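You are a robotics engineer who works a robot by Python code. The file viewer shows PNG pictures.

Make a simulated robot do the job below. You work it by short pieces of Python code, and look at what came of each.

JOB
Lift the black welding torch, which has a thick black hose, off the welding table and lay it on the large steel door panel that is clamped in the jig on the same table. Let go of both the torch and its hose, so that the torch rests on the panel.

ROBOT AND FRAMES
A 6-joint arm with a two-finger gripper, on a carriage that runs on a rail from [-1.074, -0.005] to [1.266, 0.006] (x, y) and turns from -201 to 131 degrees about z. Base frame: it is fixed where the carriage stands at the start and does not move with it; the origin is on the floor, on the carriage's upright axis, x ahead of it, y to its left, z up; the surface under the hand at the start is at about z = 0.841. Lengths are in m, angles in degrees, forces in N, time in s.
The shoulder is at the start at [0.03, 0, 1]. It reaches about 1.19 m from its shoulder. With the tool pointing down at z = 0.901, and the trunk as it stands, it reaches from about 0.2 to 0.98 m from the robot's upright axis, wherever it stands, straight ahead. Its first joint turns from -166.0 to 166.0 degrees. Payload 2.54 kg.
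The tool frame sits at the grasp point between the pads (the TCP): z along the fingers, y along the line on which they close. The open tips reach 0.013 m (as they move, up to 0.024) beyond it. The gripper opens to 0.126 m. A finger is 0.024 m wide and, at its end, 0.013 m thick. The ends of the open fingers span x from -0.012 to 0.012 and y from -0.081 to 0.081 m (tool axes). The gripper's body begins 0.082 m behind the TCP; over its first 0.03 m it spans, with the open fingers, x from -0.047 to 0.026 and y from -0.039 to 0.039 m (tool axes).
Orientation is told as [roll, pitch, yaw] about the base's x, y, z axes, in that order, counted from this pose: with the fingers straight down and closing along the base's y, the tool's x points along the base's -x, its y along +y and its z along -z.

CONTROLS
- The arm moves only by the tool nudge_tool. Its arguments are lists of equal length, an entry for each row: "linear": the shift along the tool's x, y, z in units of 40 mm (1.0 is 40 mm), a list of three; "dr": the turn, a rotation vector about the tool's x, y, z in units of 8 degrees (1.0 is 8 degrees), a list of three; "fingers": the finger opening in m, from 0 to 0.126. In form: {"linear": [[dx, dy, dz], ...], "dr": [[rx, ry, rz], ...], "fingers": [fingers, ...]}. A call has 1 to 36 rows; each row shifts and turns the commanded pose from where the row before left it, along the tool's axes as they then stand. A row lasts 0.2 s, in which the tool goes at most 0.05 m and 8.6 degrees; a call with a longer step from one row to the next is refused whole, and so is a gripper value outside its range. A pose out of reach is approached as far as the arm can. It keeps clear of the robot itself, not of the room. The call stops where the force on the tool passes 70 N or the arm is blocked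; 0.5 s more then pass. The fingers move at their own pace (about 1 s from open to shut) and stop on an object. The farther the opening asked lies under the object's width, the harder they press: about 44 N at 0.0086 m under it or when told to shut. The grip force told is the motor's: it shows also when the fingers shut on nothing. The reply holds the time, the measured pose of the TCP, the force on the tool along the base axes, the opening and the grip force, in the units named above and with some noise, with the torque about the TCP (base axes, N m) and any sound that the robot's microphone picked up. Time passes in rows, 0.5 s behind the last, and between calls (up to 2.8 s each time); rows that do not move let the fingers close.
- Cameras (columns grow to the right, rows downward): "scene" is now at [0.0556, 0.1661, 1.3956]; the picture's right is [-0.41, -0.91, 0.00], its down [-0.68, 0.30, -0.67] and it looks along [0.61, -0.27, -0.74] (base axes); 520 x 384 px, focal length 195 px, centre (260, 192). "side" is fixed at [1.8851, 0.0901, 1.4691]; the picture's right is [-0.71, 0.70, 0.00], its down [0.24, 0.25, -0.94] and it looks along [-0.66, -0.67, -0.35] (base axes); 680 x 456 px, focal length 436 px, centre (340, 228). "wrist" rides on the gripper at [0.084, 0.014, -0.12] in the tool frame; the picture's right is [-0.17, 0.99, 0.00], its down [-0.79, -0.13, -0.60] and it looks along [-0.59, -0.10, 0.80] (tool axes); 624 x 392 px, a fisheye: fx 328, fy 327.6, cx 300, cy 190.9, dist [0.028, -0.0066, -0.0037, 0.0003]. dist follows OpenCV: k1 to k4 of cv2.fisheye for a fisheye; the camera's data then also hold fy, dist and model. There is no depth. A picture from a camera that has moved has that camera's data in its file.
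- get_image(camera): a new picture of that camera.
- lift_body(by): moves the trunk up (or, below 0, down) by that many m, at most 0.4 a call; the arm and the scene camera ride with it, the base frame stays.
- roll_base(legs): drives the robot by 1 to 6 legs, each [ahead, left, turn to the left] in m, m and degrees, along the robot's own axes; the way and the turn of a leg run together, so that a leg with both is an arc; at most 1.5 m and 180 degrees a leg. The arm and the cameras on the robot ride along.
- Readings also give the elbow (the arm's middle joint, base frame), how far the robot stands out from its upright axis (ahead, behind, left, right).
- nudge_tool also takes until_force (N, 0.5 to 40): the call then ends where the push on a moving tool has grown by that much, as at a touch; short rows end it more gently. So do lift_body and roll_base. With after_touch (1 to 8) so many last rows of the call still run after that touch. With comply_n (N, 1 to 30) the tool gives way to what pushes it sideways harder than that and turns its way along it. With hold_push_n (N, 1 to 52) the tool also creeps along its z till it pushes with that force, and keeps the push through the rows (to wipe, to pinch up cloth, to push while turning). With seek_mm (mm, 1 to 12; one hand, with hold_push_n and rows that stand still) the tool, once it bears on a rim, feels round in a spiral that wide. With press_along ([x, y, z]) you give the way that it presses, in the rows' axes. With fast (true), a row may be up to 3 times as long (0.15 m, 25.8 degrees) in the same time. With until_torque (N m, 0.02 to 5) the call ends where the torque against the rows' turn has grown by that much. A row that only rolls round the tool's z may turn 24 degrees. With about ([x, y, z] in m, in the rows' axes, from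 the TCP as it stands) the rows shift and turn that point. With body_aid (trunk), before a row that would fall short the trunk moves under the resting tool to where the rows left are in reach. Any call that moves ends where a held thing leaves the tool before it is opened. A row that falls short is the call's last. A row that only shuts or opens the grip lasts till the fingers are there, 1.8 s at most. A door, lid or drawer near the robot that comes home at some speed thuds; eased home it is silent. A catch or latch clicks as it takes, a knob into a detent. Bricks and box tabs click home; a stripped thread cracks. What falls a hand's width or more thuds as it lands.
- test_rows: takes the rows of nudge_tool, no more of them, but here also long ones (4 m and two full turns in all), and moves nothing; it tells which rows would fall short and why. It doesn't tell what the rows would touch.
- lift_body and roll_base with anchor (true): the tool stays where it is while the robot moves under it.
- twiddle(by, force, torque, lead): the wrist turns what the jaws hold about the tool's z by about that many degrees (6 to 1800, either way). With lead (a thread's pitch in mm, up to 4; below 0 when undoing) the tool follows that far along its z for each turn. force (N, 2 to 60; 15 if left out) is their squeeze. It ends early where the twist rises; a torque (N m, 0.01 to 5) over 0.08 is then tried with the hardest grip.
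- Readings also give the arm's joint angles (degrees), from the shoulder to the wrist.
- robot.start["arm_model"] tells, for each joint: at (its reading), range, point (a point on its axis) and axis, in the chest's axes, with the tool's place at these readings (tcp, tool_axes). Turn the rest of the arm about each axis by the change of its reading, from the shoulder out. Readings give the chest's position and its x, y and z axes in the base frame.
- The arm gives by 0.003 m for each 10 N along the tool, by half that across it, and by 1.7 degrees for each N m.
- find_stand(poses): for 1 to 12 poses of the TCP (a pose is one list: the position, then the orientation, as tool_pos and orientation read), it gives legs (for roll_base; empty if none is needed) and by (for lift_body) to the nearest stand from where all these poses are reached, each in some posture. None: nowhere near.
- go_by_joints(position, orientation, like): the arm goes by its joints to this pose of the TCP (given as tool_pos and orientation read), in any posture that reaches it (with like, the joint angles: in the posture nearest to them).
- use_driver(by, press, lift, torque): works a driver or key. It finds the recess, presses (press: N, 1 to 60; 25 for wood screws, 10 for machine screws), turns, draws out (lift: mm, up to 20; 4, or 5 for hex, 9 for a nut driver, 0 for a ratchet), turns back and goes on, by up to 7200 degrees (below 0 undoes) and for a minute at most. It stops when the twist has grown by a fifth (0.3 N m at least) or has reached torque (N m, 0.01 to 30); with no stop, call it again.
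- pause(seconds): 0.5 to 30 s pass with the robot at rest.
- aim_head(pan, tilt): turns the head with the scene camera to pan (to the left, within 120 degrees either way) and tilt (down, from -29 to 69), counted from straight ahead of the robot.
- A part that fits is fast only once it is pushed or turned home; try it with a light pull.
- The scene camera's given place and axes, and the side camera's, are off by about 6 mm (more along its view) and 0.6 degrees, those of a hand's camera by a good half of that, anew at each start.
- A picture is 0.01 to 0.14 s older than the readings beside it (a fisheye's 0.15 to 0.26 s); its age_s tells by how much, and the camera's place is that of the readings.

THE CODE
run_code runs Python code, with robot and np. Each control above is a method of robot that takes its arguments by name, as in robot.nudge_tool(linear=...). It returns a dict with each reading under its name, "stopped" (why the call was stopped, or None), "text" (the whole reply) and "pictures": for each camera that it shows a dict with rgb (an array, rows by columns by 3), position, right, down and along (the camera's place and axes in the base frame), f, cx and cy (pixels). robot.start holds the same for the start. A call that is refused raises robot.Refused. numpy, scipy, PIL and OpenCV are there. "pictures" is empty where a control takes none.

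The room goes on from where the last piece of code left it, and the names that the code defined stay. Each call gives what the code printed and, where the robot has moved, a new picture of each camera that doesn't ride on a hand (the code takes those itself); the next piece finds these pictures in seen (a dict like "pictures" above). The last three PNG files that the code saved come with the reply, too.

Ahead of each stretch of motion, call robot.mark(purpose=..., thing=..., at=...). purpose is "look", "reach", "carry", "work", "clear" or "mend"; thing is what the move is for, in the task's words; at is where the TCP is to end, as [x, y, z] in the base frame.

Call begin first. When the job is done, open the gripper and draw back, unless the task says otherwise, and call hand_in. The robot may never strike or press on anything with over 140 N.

Request:
begin()

```text
The code runs in /workdir/runs/start0.
clock: 0.0
tool_pos: [0.4994, -0.4655, 1.0671]
orientation: [0.0, 0.0, 0.1]
ft_force: [0.0, 0.6, -0.1]
moment: [-0.03, 0.0, -0.01]
grip_width: 0.1251
grasp_force: 0.2
joint angles: [44.8, 21.6, 0.0, 105.9, 0.0, 90.0, -44.8]
elbow: [0.1484, -0.1168, 1.4161]
trunk travel left (down, up): [-0.22, 0.27]
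robot x, y, heading: [-0.0022, 0.0007, -0.1]
stands out: [1.497, 1.304, 0.298, 0.547]
chest position: [0.0004, 0.0003, 1.0002]
chest axes: [[1.0, 0.0, 0.0], [0.0, 1.0, 0.0], [0.0, 0.0, 1.0]]
head pan, tilt: [-24.2, 47.8]
at 0 s; pictures: scene, side
```

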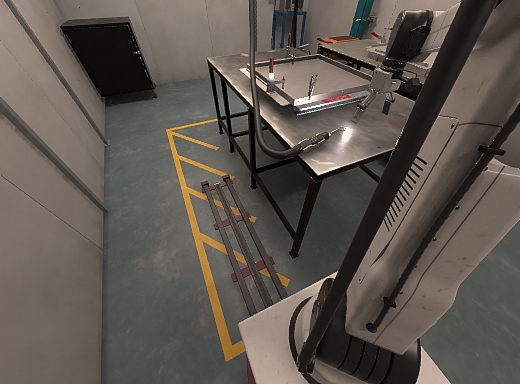

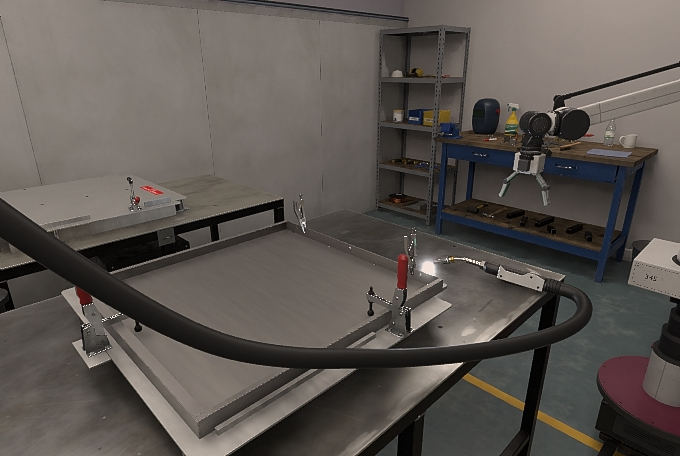

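```python
from PIL import Image
import cv2
print(robot.start.keys())
print(robot.start['arm_model'])
P={}
for c in ['scene','side','wrist']:
    r=robot.get_image(camera=c)
    p=r['pictures'][c]; P[c]=p
    print(c,{k:v for k,v in p.items() if k!='rgb'})
def save(p,name,box=None,s=3):
    im=Image.fromarray(np.asarray(p['rgb']).astype(np.uint8))
    if box: im=im.crop(box)
    im=im.resize((int(im.width*s),int(im.height*s)),Image.LANCZOS); im.save(name)
save(P['scene'],'a.png',(190,0,440,200),5)
save(P['side'],'b.png',(340,180,640,380),4)
save(P['wrist'],'c.png',None,2)
```

```text
dict_keys(['stopped', 'text', 'clock', 'tool_pos', 'orientation', 'ft_force', 'moment', 'grip_width', 'grasp_force', 'joint angles', 'elbow', 'trunk travel left (down, up)', 'robot x, y, heading', 'stands out', 'chest position', 'chest axes', 'head pan, tilt', 'pictures', 'arm_model'])
{'at': [44.81, 21.59, 0.0, 105.85, 0.0, 90.0, -44.81], 'range': [[-164.0, 164.0], [-52.0, 84.0], [0.0, 0.0], [28.0, 167.0], [-164.0, 164.0], [-115.0, 115.0], [-172.0, 172.0]], 'point': [[0.03, 0.0, -0.178], [0.03, 0.0, 0.0], [0.065, -0.0348, 0.1247], [0.1467, -0.116, 0.4158], [0.4284, -0.3958, 0.3031], [0.4994, -0.4663, 0.3031], [0.4994, -0.4663, 0.2381]], 'axis': [[0.0, 0.0, -1.0], [0.0, 0.0, 0.0], [0.0, 0.0, 0.0], [0.0, 0.0, 0.0], [0.7094, -0.7048, 0.0], [0.7048, 0.7094, 0.0], [0.0, -0.0001, -1.0]], 'slides': [False, False, False, False, False, False, False], 'tcp': [0.4994, -0.4663, 0.0674], 'tool_axes': [[-1.0, 0.0001, 0.0], [0.0001, 1.0, -0.0001], [0.0, -0.0001, -1.0]]}
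scene {'position': array([0.0556, 0.1661, 1.3956]), 'right': array([-0.4093, -0.9124,  0.    ]), 'down': array([-0.6764,  0.3035, -0.6711]), 'along': array([ 0.6123, -0.2747, -0.7414]), 'f': 194.9, 'cx': 260.0, 'cy': 192.0, 'age_s': 0.021}
side {'position': array([1.8851, 0.0901, 1.4691]), 'right': array([-0.7146,  0.6995,  0.    ]), 'down': array([ 0.2417,  0.2469, -0.9384]), 'along': array([-0.6565, -0.6706, -0.3455]), 'f': 435.9, 'cx': 340.0, 'cy': 228.0, 'age_s': 0.048}
wrist {'position': array([ 0.4147, -0.4536,  1.1864]), 'right': array([ 1.664e-01,  9.861e-01, -6.000e-04]), 'down': array([ 0.7905, -0.133 ,  0.5978]), 'along': array([ 0.5894, -0.0999, -0.8017]), 'f': 328.0, 'cx': 300.0, 'cy': 190.9, 'fy': 327.6, 'dist': array([ 0.028 , -0.0066, -0.0037,  0.0003]), 'model': 'fisheye', 'age_s': 0.195}
at 0 s; pictures: a.png, b.png, c.png
```

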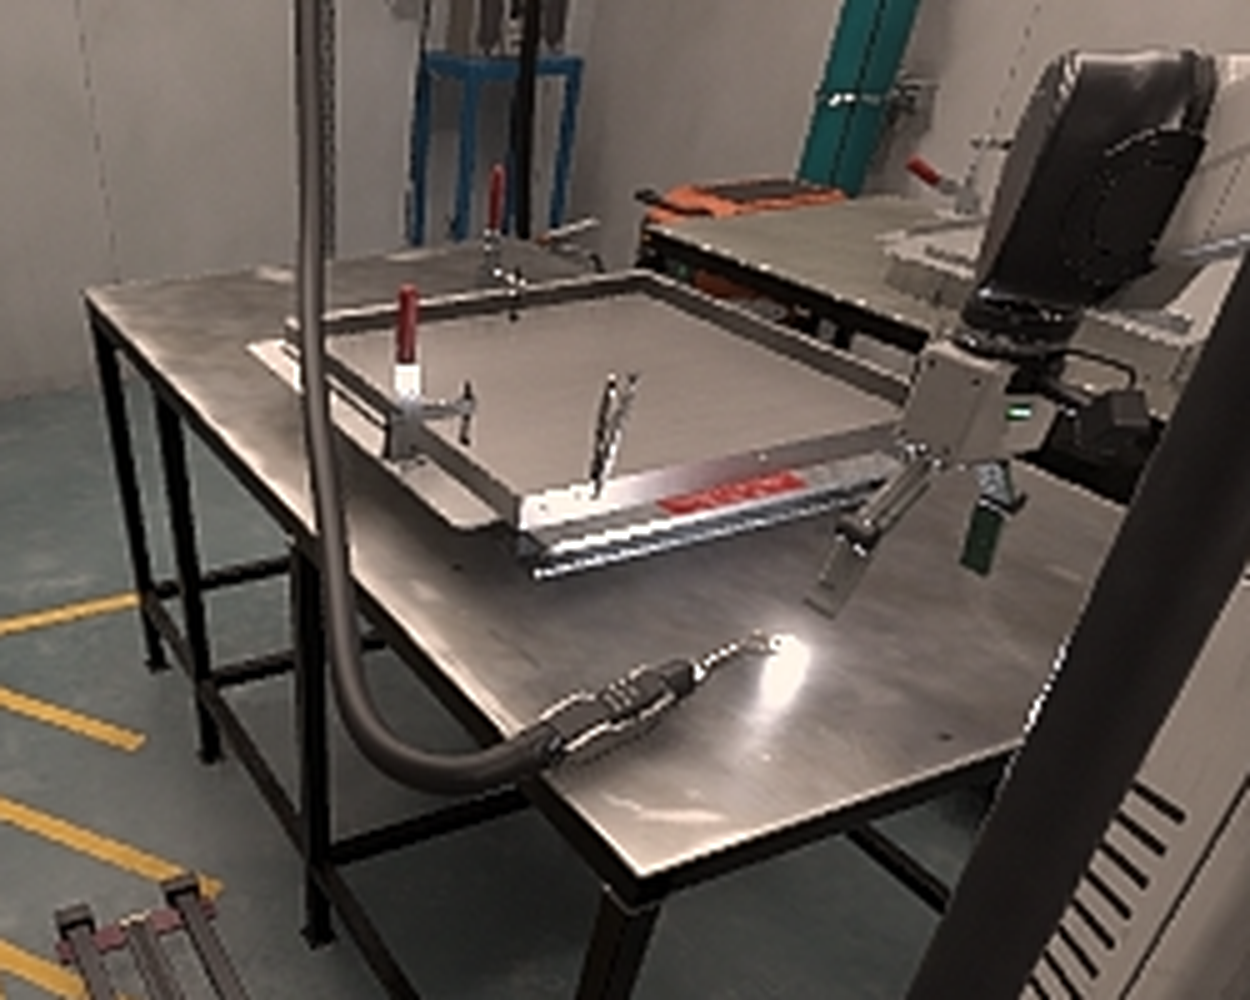

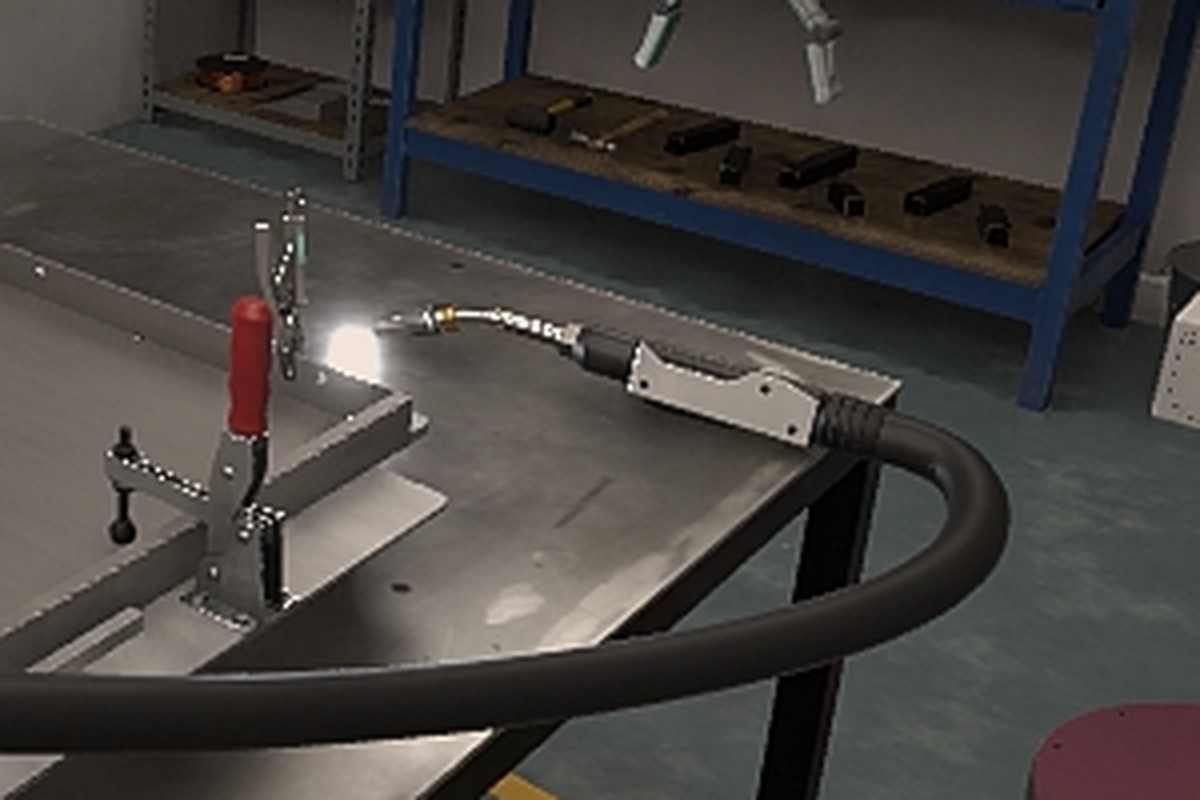

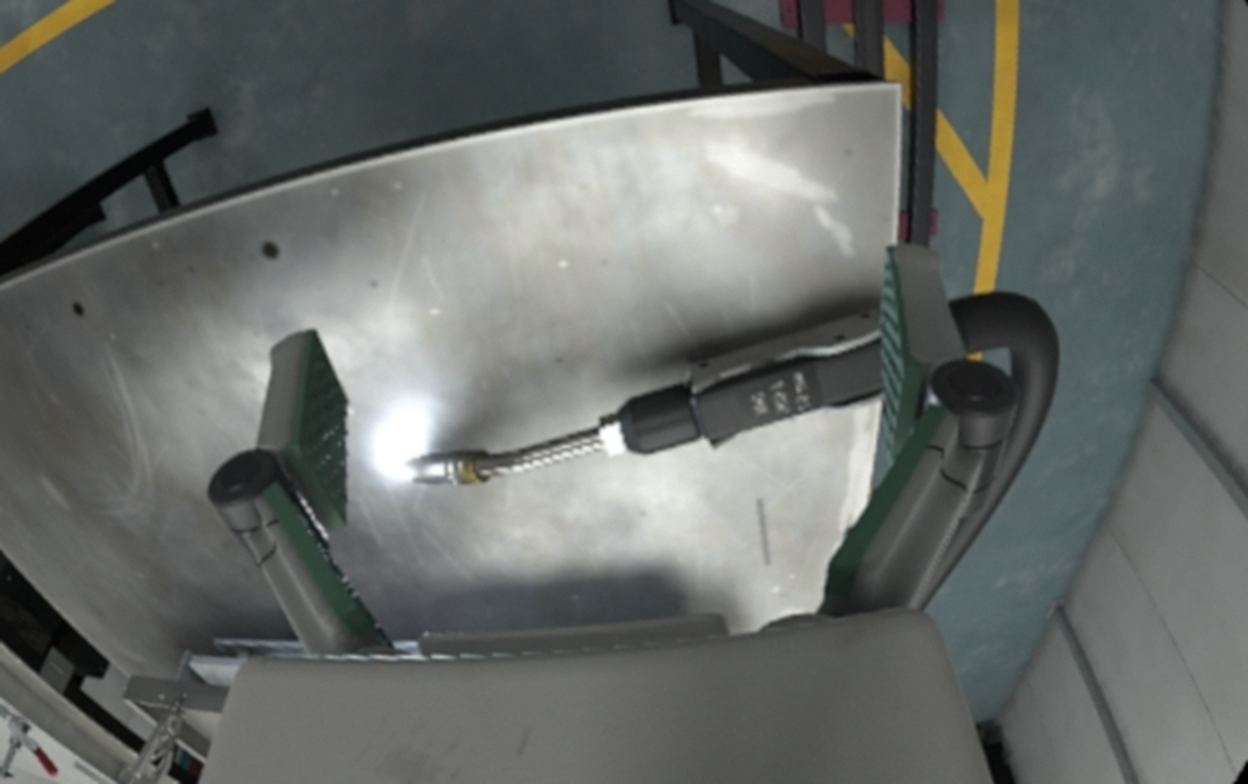

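```python
def ray(p,u,v):
    if p.get('model')=='fisheye':
        K=np.array([[p['f'],0,p['cx']],[0,p['fy'],p['cy']],[0,0,1.]])
        xd=(u-p['cx'])/p['f']; yd=(v-p['cy'])/p['fy']; rd=np.hypot(xd,yd)
        k=p['dist']; th=rd
        for i in range(30):
            f=th*(1+k[0]*th**2+k[1]*th**4+k[2]*th**6+k[3]*th**8)-rd
            df=1+3*k[0]*th**2+5*k[1]*th**4+7*k[2]*th**6+9*k[3]*th**8
            th-=f/df
        d=np.array([np.sin(th)*xd/max(rd,1e-9),np.sin(th)*yd/max(rd,1e-9),np.cos(th)])
    else:
        d=np.array([(u-p['cx'])/p['f'],(v-p['cy'])/p['f'],1.])
    w=d[0]*p['right']+d[1]*p['down']+d[2]*p['along']
    return np.array(p['position']),w/np.linalg.norm(w)
def proj(p,X):
    d=np.array(X)-p['position']; x,y,z=d@p['right'],d@p['down'],d@p['along']
    if p.get('model')=='fisheye':
        r=np.hypot(x,y); th=np.arctan2(r,z); k=p['dist']
        td=th*(1+k[0]*th**2+k[1]*th**4+k[2]*th**6+k[3]*th**8)
        return np.array([p['cx']+p['f']*td*x/r,p['cy']+p['fy']*td*y/r])
    return np.array([p['cx']+p['f']*x/z,p['cy']+p['f']*y/z])
def onz(p,u,v,z):
    o,d=ray(p,u,v); return o+d*(z-o[2])/d[2]
def tri(*obs):
    A=np.zeros((3,3));b=np.zeros(3);R=[]
    for p,u,v in obs:
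        o,d=ray(p,u,v); M=np.eye(3)-np.outer(d,d); A+=M;b+=M@o;R.append((o,M))
    X=np.linalg.solve(A,b)
    return X.round(4),[round(float(np.linalg.norm(M@(X-o))),4) for o,M in R]
np.set_printoptions(precision=4,suppress=True)
S,D,W=P['scene'],P['side'],P['wrist']
s=lambda x,y:(S,190+x/5,y/5)
d=lambda x,y:(D,340+x/4,180+y/4)
w=lambda x,y:(W,x/2,y/2)
print('corner',tri(s(641,875),d(900,383),w(897,85)))
print('brass',tri(d(447,318),w(470,467)))
print('tip',tri(d(378,324),w(412,472)))
print('collar',tri(s(697,668),d(572,338),w(612,436)))
print('front corner plate',tri(d(641,343),w(716,444)))
print('red handle top',tri(s(407,287),d(252,298)))
print('clamp foot',tri(s(465,442),d(122,535)))
print('plier top',tri(s(612,376),d(295,190)), tri(s(634,376),d(295,190)),tri(s(612,376),d(262,226)))
print('panel corner near',tri(s(522,497),d(408,397)))
print('panel corner far-left',tri(s(290,320),(D,197,421)))
print('red2',tri(s(498,166),(D,83,287)))
save(D,'a.png',(0,150,360,456),3.5)
save(S,'b.png',(230,30,400,140),8)
save(D,'c.png',(250,180,480,380),5)
```

```text
corner (array([ 0.4979, -0.3018,  0.8436]), [0.0042, 0.0027, 0.0034])
brass (array([ 0.701 , -0.5911,  0.8736]), [0.0006, 0.0006])
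tip (array([ 0.7175, -0.6451,  0.8551]), [0.0015, 0.0015])
collar (array([ 0.6851, -0.4893,  0.8833]), [0.0044, 0.0012, 0.0044])
front corner plate (array([ 0.6847, -0.4312,  0.8986]), [0.0025, 0.0025])
red handle top (array([ 1.2   , -0.4184,  1.0965]), [0.0028, 0.0028])
clamp foot (array([ 1.1995, -0.5067,  0.9184]), [0.001, 0.001])
plier top (array([ 0.977 , -0.5511,  1.0589]), [0.0089, 0.0089]) (array([ 0.9616, -0.5644,  1.0567]), [0.0037, 0.0037]) (array([ 0.999 , -0.5639,  1.0437]), [0.0009, 0.0009])
panel corner near (array([ 0.9757, -0.4549,  0.946 ]), [0.0023, 0.0023])
panel corner far-left (array([ 1.668 , -0.4556,  0.9463]), [0.0017, 0.0017])
red2 (array([ 1.7101, -0.8169,  1.084 ]), [0.0213, 0.0213])
at 0 s; pictures: a.png, b.png, c.png
```

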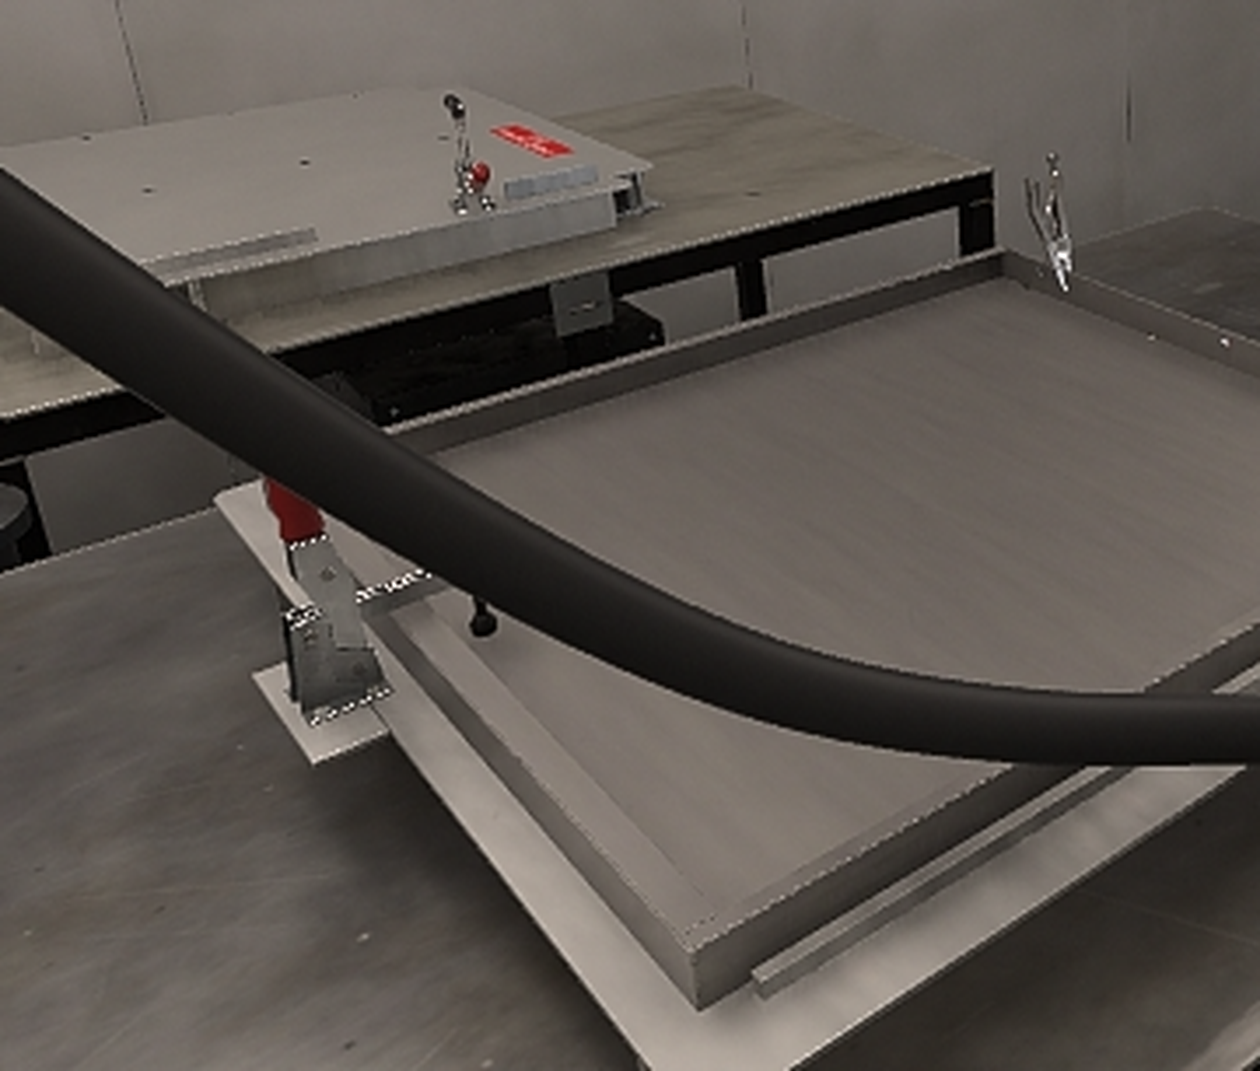

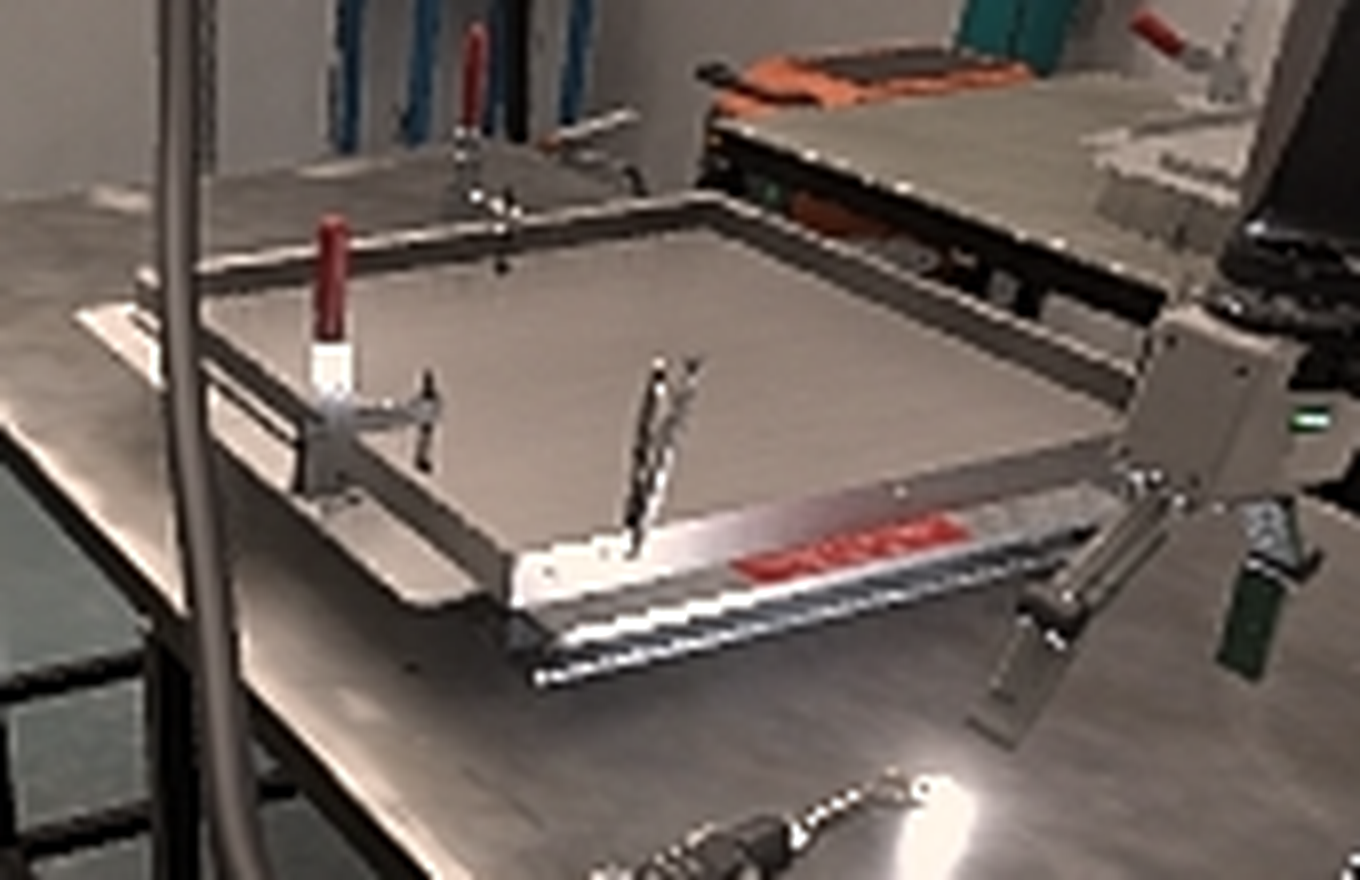

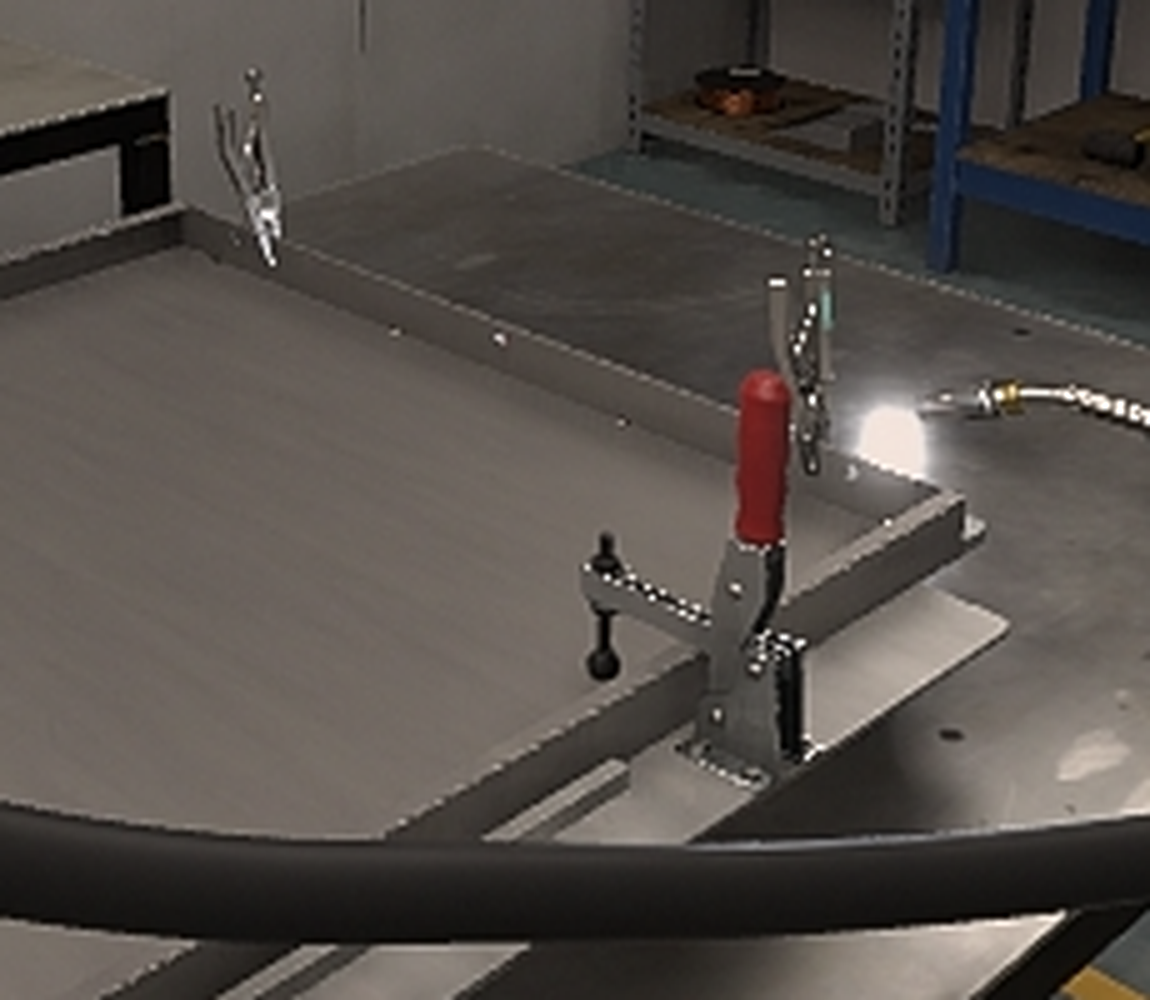

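```python
for nm,(u,v) in dict(far=(250+182/5,180+205/5),near=(250+962/5,180+495/5),c3=(692/3.5,150+950/3.5)).items():
    print(nm,onz(D,u,v,0.946))
print('far scene',onz(S,230+710/8,30+192/8,0.946))
print('table far',onz(D,250+470/5,180+147/5,0.843), onz(S,190+85/5,292/5,0.843))
# panel floor
X=onz(D,250+182/5,180+205/5,0.946)
for z in [0.9,0.905,0.91,0.915]: print(z,(proj(D,[X[0],X[1],z])-[250,180])*5, (proj(D,[1.668,-0.4556,z])-[0,150])*3.5)
hs=[(190+x/5,y/5) for x,y in [(540,745),(500,765),(450,775),(400,765),(360,725),(340,660),(330,570),(320,450),(313,300),(311,150),(313,0)]]
hd=[(552,286),(570,291),(582,300),(584,312),(575,326),(550,338),(500,348),(450,354),(400,357),(350,359),(300,358),(250,351),(200,337),(150,314),(100,284),(50,253),(0,218)]
from scipy.interpolate import splprep,splev
def dens(pts,n):
    t,_=splprep(np.array(pts).T,s=0); return np.array(splev(np.linspace(0,1,n),t)).T
HS=dens(hs,400)
for u,v in hd:
    res=[tri((D,u,v),(S,a,b)) for a,b in HS]
    e=np.array([r[1][0] for r in res])
    idx=[i for i in range(len(e)) if e[i]<0.01 and e[i]<=e[max(i-8,0):i+9].min()]
    print((u,v),[(i,res[i][0],e[i]) for i in idx][:4])
```

```text
far [ 0.9788 -1.114   0.946 ]
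near [ 0.9704 -0.4584  0.946 ]
c3 [ 1.6682 -0.4519  0.946 ]
far scene [ 1.6901 -1.1252  0.946 ]
table far [ 0.5049 -1.2929  0.843 ] [ 2.3873 -0.2947  0.843 ]
0.9 [184.8009 264.1242] [ 699.7439 1023.4673]
0.905 [184.5141 257.7483] [ 698.5398 1015.1332]
0.91 [184.2267 251.3585] [ 697.3298 1006.7581]
0.915 [183.9387 244.955 ] [696.1138 998.3417]
(552, 286) [(2, array([ 0.6543, -0.2865,  0.8732]), np.float64(0.0003)), (190, array([ 0.9361, -0.2006,  1.01  ]), np.float64(0.0002))]
(570, 291) [(21, array([ 0.6457, -0.2399,  0.872 ]), np.float64(0.0001)), (164, array([ 0.8742, -0.179 ,  0.9821]), np.float64(0.0))]
(582, 300) [(41, array([ 0.6601, -0.2021,  0.8642]), np.float64(0.0003)), (136, array([ 0.8247, -0.1627,  0.9454]), np.float64(0.0002))]
(584, 312) [(59, array([ 0.6996, -0.1814,  0.8511]), np.float64(0.0003)), (112, array([ 0.7991, -0.1589,  0.9032]), np.float64(0.0001))]
(575, 326) [(71, array([ 0.753 , -0.1827,  0.8311]), np.float64(0.0)), (97, array([ 0.8046, -0.1703,  0.8602]), np.float64(0.0))]
(550, 338) [(56, array([ 0.7755, -0.2301,  0.7815]), np.float64(0.0001)), (115, array([ 0.8894, -0.1972,  0.852 ]), np.float64(0.0002))]
(500, 348) [(28, array([ 0.8221, -0.341 ,  0.7157]), np.float64(0.0004)), (155, array([ 1.0428, -0.2518,  0.8724]), np.float64(0.0001))]
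(450, 354) [(3, array([ 0.8881, -0.4598,  0.6677]), np.float64(0.0005)), (188, array([ 1.1762, -0.3009,  0.8992]), np.float64(0.0003))]
(400, 357) [(215, array([ 1.2917, -0.3449,  0.9276]), np.float64(0.0004))]
(350, 359) [(238, array([ 1.394 , -0.3846,  0.9556]), np.float64(0.0002))]
(300, 358) [(259, array([ 1.4845, -0.4204,  0.9863]), np.float64(0.0001))]
(250, 351) [(280, array([ 1.5638, -0.453 ,  1.0238]), np.float64(0.0005))]
(200, 337) [(303, array([ 1.6335, -0.482 ,  1.0706]), np.float64(0.0003))]
(150, 314) [(328, array([ 1.6932, -0.508 ,  1.126 ]), np.float64(0.0005))]
(100, 284) [(355, array([ 1.7443, -0.5312,  1.1867]), np.float64(0.0004))]
(50, 253) [(379, array([ 1.7893, -0.5528,  1.2407]), np.float64(0.0004))]
(0, 218) [(399, array([ 1.8284, -0.5733,  1.2893]), np.float64(0.0038))]
at 0 s; pictures: none, as the robot has not moved
```

```python
robot.mark(purpose="look",thing="the torch's hose",at=[0.4994,-0.4655,1.0671])
r=robot.aim_head(pan=-27,tilt=10)
print(r['text'])
S2=robot.get_image(camera='scene')['pictures']['scene']
save(S2,'a.png',None,2.6)
```

```text
clock: 1.4
tool_pos: [0.4994, -0.4655, 1.0671]
orientation: [0.0, 0.0, 0.1]
ft_force: [-1.3, -0.7, -0.3]
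moment: [0.01, 0.0, -0.02]
grip_width: 0.1251
grasp_force: 0.1
joint angles: [44.8, 21.6, 0.0, 105.9, 0.0, 90.0, -44.8]
elbow: [0.1484, -0.1168, 1.4161]
trunk travel left (down, up): [-0.22, 0.27]
robot x, y, heading: [-0.0022, 0.0007, -0.1]
stands out: [1.497, 1.304, 0.306, 0.547]
chest position: [0.0004, 0.0003, 1.0002]
chest axes: [[1.0, 0.0, 0.0], [0.0, 1.0, 0.0], [0.0, 0.0, 1.0]]
head pan, tilt: [-27.1, 10.1]
at 1 s; pictures: scene, side, a.png
```

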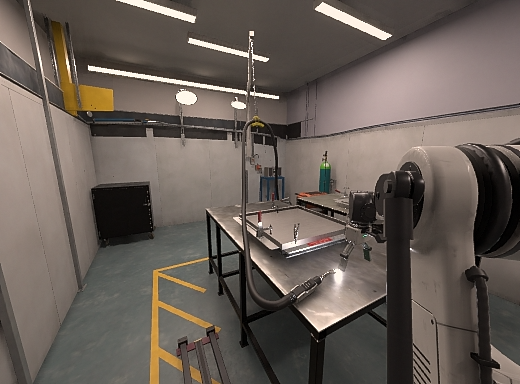

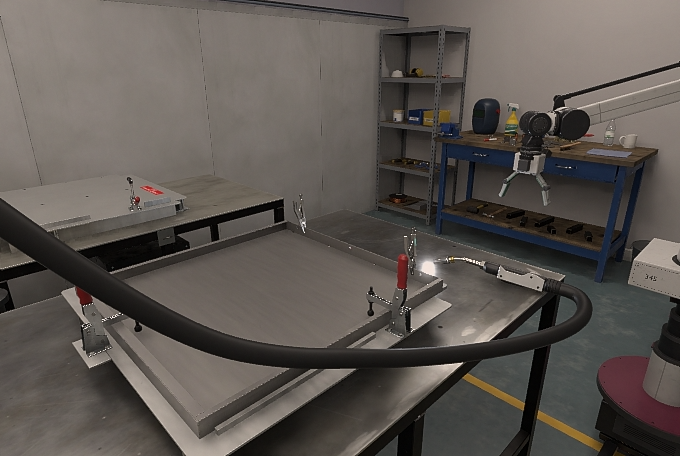

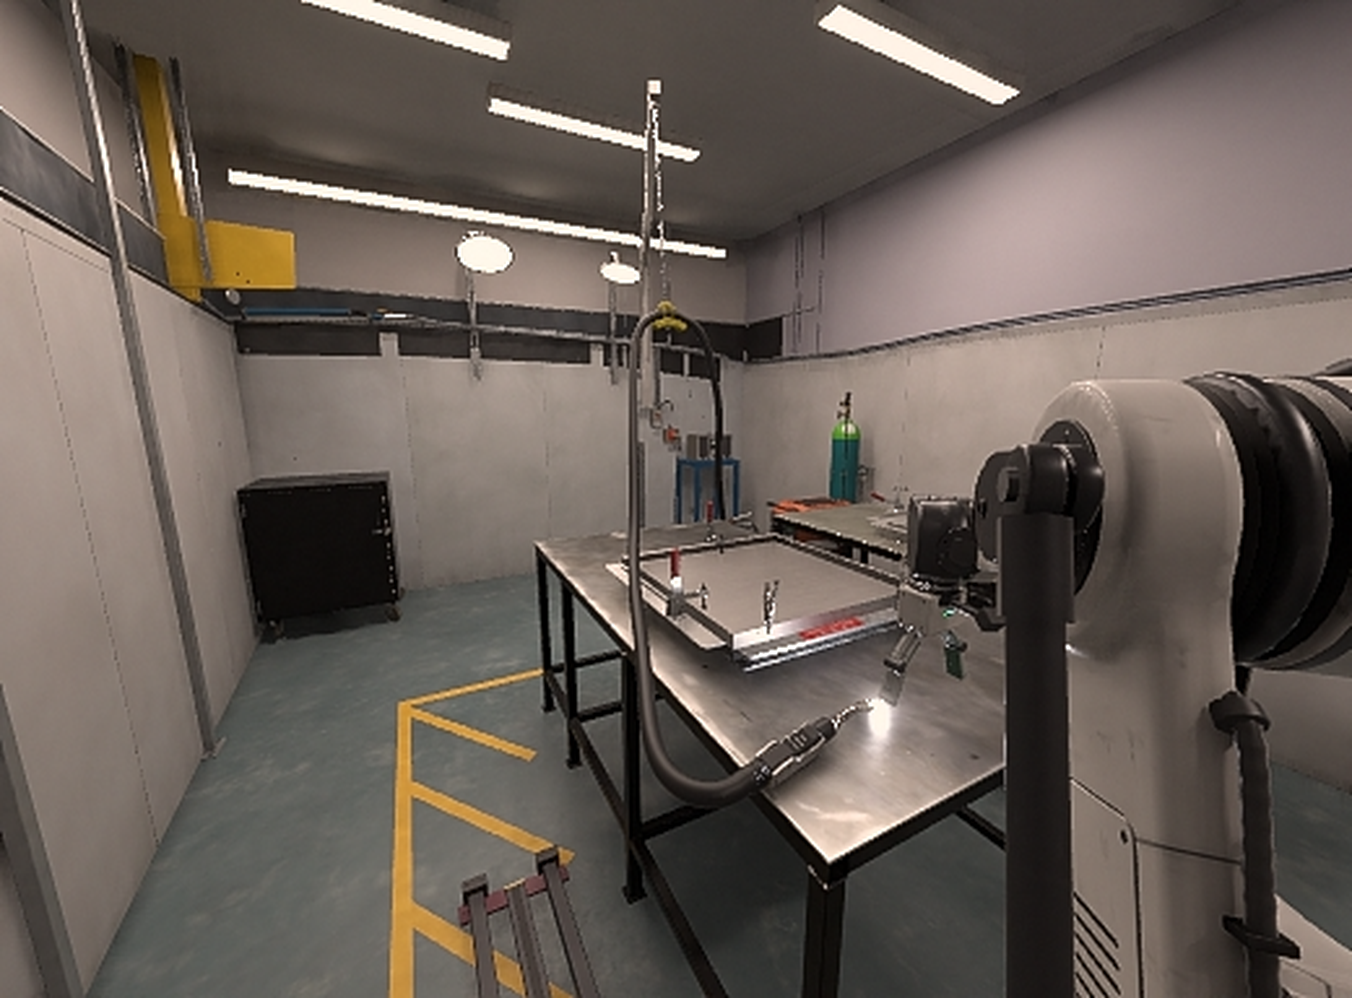

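```python
print({k:v for k,v in S2.items() if k!='rgb'})
o,dd=ray(S2,667/2.6,312/2.6)
for x in [1.9,2.0,2.1,2.2,2.3,2.4]: print(o+dd*(x-o[0])/dd[0])
save(S2,'a.png',(200,90,330,260),7)
save(S2,'b.png',(230,240,370,330),9)
save(W,'c.png',(180,120,560,280),3.6)
print('rear plate bottom', onz(D,340+808/4,180+445/4,0.843),'front plate bottom',onz(D,340+629/4,180+390/4,0.843))
for poses in ([[0.67,-0.40,0.875,0,0,-80]],[[0.67,-0.40,0.875,0,0,100]],[[1.25,-0.8,0.95,0,0,-80]],[[0.67,-0.40,0.875,0,0,-80],[1.25,-0.8,0.95,0,0,-110],[1.25,-0.8,1.2,0,0,-110]],[[0.67,-0.40,0.875,0,0,100],[1.35,-0.8,0.95,0,0,70],[1.35,-0.8,1.2,0,0,70]]):
    r=robot.find_stand(poses=poses); print(poses, r['text'] if isinstance(r,dict) else r)
```

```text
{'position': array([0.068 , 0.1551, 1.4577]), 'right': array([-0.4548, -0.8906,  0.    ]), 'down': array([-0.1564,  0.0799, -0.9845]), 'along': array([ 0.8767, -0.4478, -0.1756]), 'f': 194.9, 'cx': 260.0, 'cy': 192.0, 'age_s': 0.023}
[ 1.9    -0.7419  1.8233]
[ 2.     -0.7909  1.8432]
[ 2.1    -0.8398  1.8632]
[ 2.2    -0.8888  1.8832]
[ 2.3    -0.9377  1.9031]
[ 2.4    -0.9867  1.9231]
rear plate bottom [ 0.6469 -0.3137  0.843 ] front plate bottom [ 0.6568 -0.4503  0.843 ]
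[[0.67, -0.4, 0.875, 0, 0, -80]] legs: []
by: 0.0
[[0.67, -0.4, 0.875, 0, 0, 100]] legs: []
by: 0.0
[[1.25, -0.8, 0.95, 0, 0, -80]] legs: [[1.0516, 0.0046, 0.0]]
by: 0.1
[[0.67, -0.4, 0.875, 0, 0, -80], [1.25, -0.8, 0.95, 0, 0, -110], [1.25, -0.8, 1.2, 0, 0, -110]] legs: [[1.1207, 0.0049, 0.0]]
by: 0.2
[[0.67, -0.4, 0.875, 0, 0, 100], [1.35, -0.8, 0.95, 0, 0, 70], [1.35, -0.8, 1.2, 0, 0, 70]] legs: [[1.1957, 0.0052, 0.0]]
by: 0.2
at 1 s; pictures: scene, side, a.png, b.png, c.png
```

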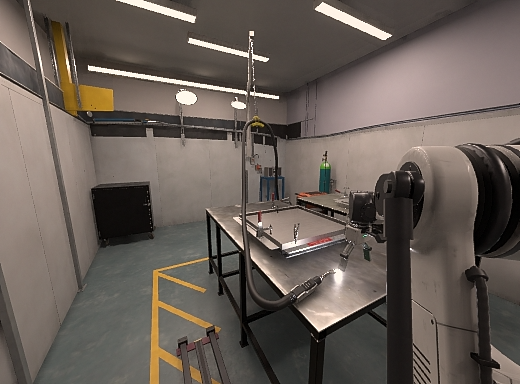

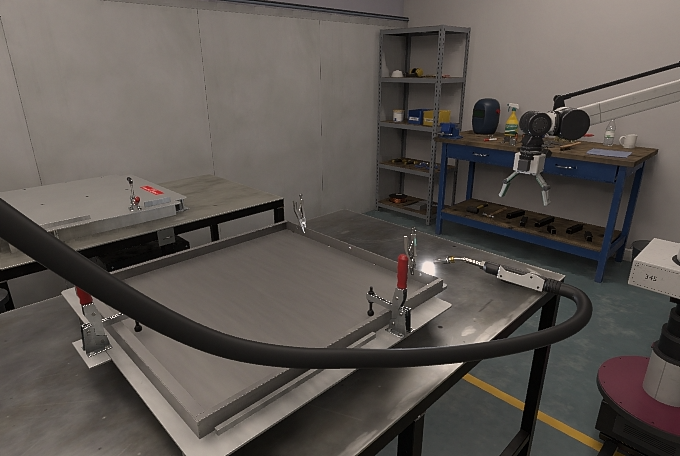

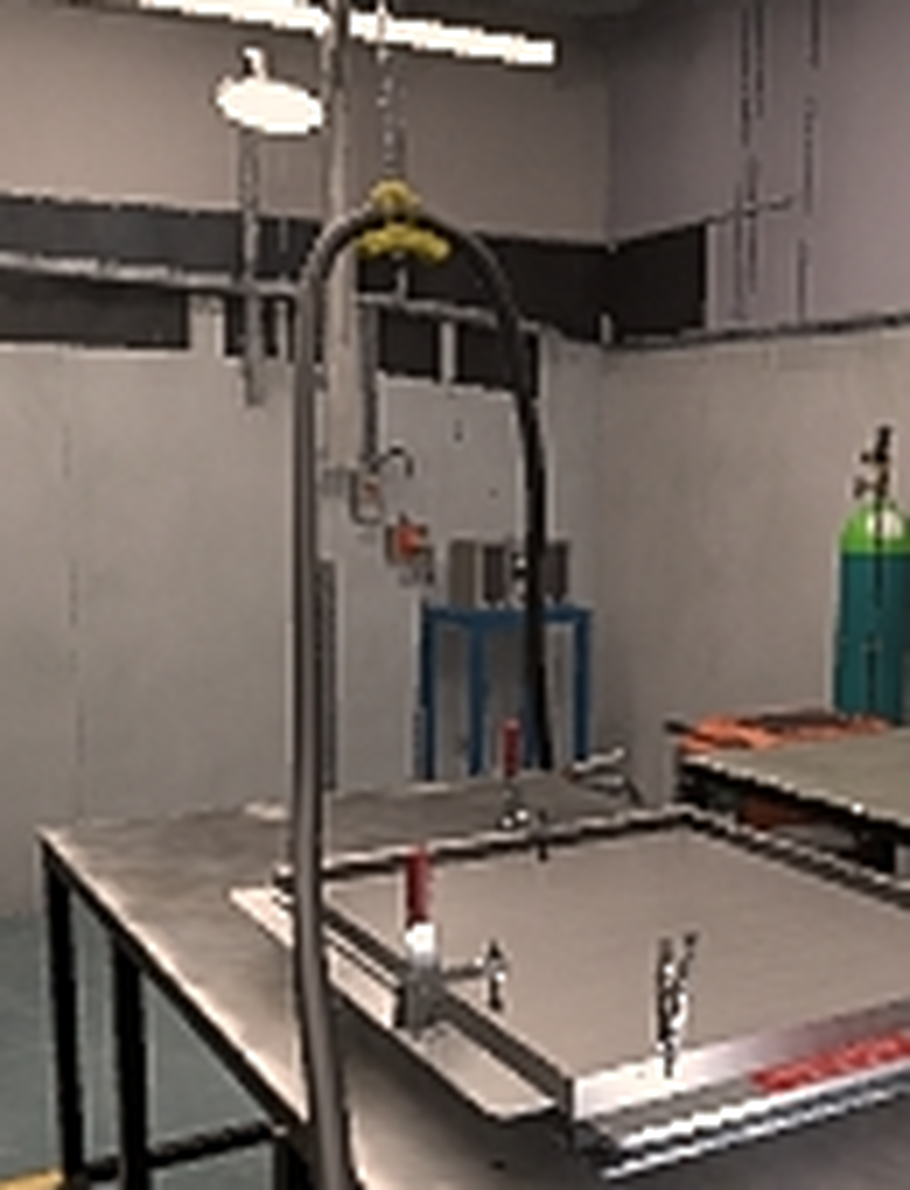

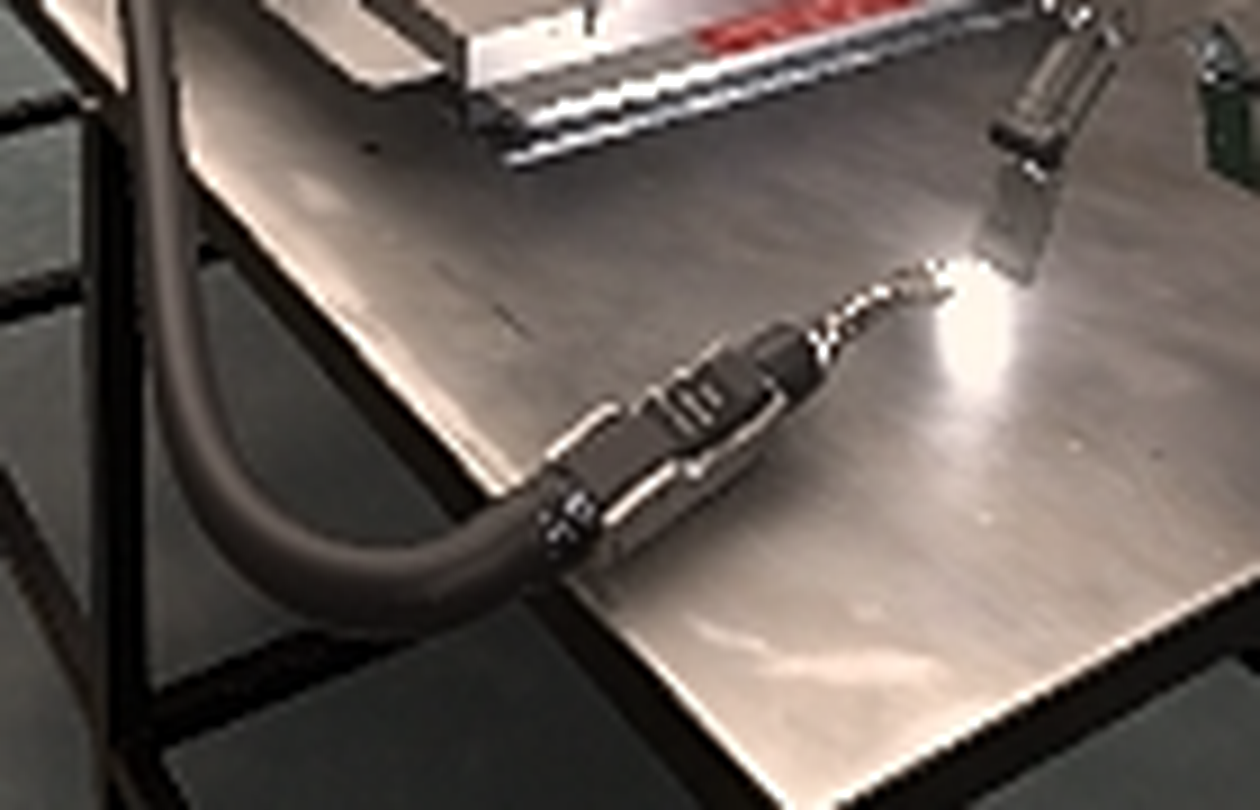

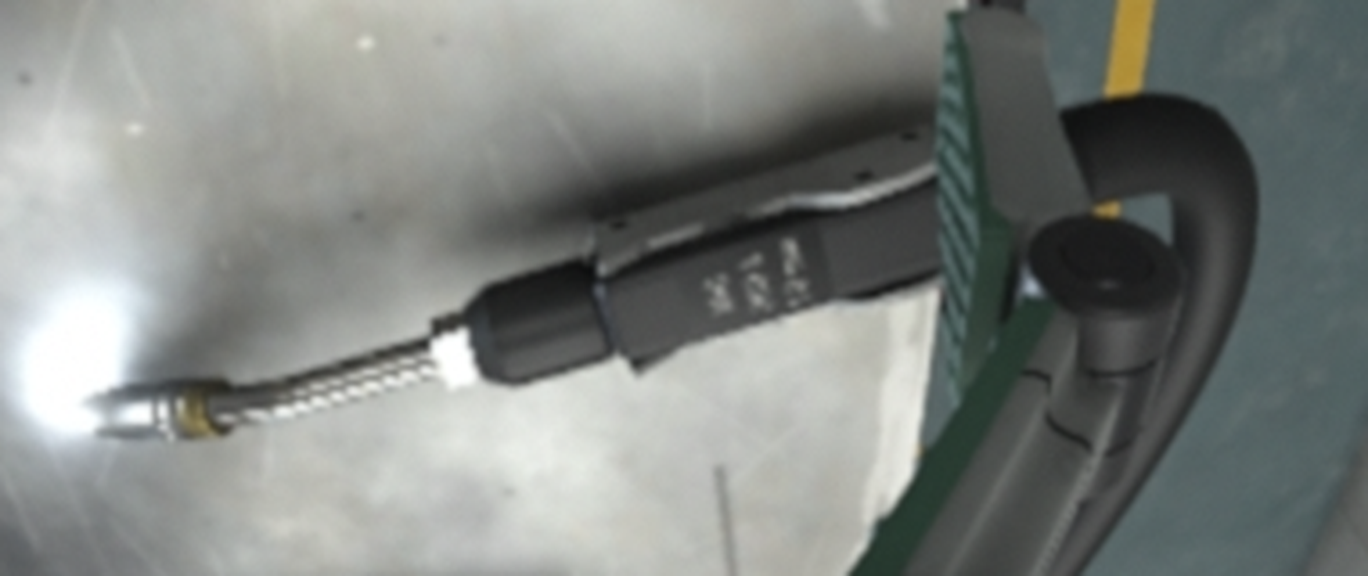

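```python
print('box corner',onz(S,238,322,0.822),onz(S,335,272,0.822))
for z in [0.7,0.75,0.8,0.85]:
    print(z,onz(D,634,259,z),onz(D,655,238,z),onz(S,238,322,z))
w2=lambda x,y:(W,180+x/3.6,120+y/3.6)
s2=lambda x,y:(S2,230+x/9,240+y/9)
print('label',tri(w2(752,282),s2(692,400)))
print('collar',tri(w2(452,352),s2(822,342),d(572,338)))
print('near plate front top',tri(w2(605,275),s2(768,380)))
print('far plate front top',tri(w2(638,372),s2(722,342),d(641,343)))
for z in [0.89,0.9]:
    print(z,[onz(*w2(x,y),z) for x,y in [(605,275),(638,372),(860,200),(865,298),(752,282)]])
save(D,'a.png',(470,250,580,310),11)
save(D,'b.png',(560,200,680,456),4)
```

```text
box corner [0.1556 0.1809 0.822 ] [ 0.1555 -0.1166  0.822 ]
0.7 [-0.2069 -0.2481  0.7   ] [-0.5611 -0.244   0.7   ] [0.1769 0.1841 0.7   ]
0.75 [-0.0709 -0.2261  0.75  ] [-0.402  -0.2223  0.75  ] [0.1682 0.1828 0.75  ]
0.8 [ 0.0651 -0.2041  0.8   ] [-0.243  -0.2006  0.8   ] [0.1595 0.1815 0.8   ]
0.85 [ 0.2011 -0.1821  0.85  ] [-0.084  -0.1789  0.85  ] [0.1507 0.1802 0.85  ]
label (array([ 0.6654, -0.3885,  0.8947]), [0.0068, 0.0068])
collar (array([ 0.6841, -0.4908,  0.885 ]), [0.0047, 0.0053, 0.0013])
near plate front top (array([ 0.6598, -0.4354,  0.8919]), [0.0094, 0.0094])
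far plate front top (array([ 0.6911, -0.4296,  0.9009]), [0.0056, 0.0052, 0.0017])
0.89 [array([ 0.6495, -0.4374,  0.89  ]), array([ 0.6936, -0.4293,  0.89  ]), array([ 0.6336, -0.354 ,  0.89  ]), array([ 0.6745, -0.35  ,  0.89  ]), array([ 0.6607, -0.3895,  0.89  ])]
0.9 [array([ 0.6416, -0.4379,  0.9   ]), array([ 0.6842, -0.4301,  0.9   ]), array([ 0.6262, -0.3573,  0.9   ]), array([ 0.6657, -0.3535,  0.9   ]), array([ 0.6524, -0.3916,  0.9   ])]
at 1 s; pictures: a.png, b.png
```

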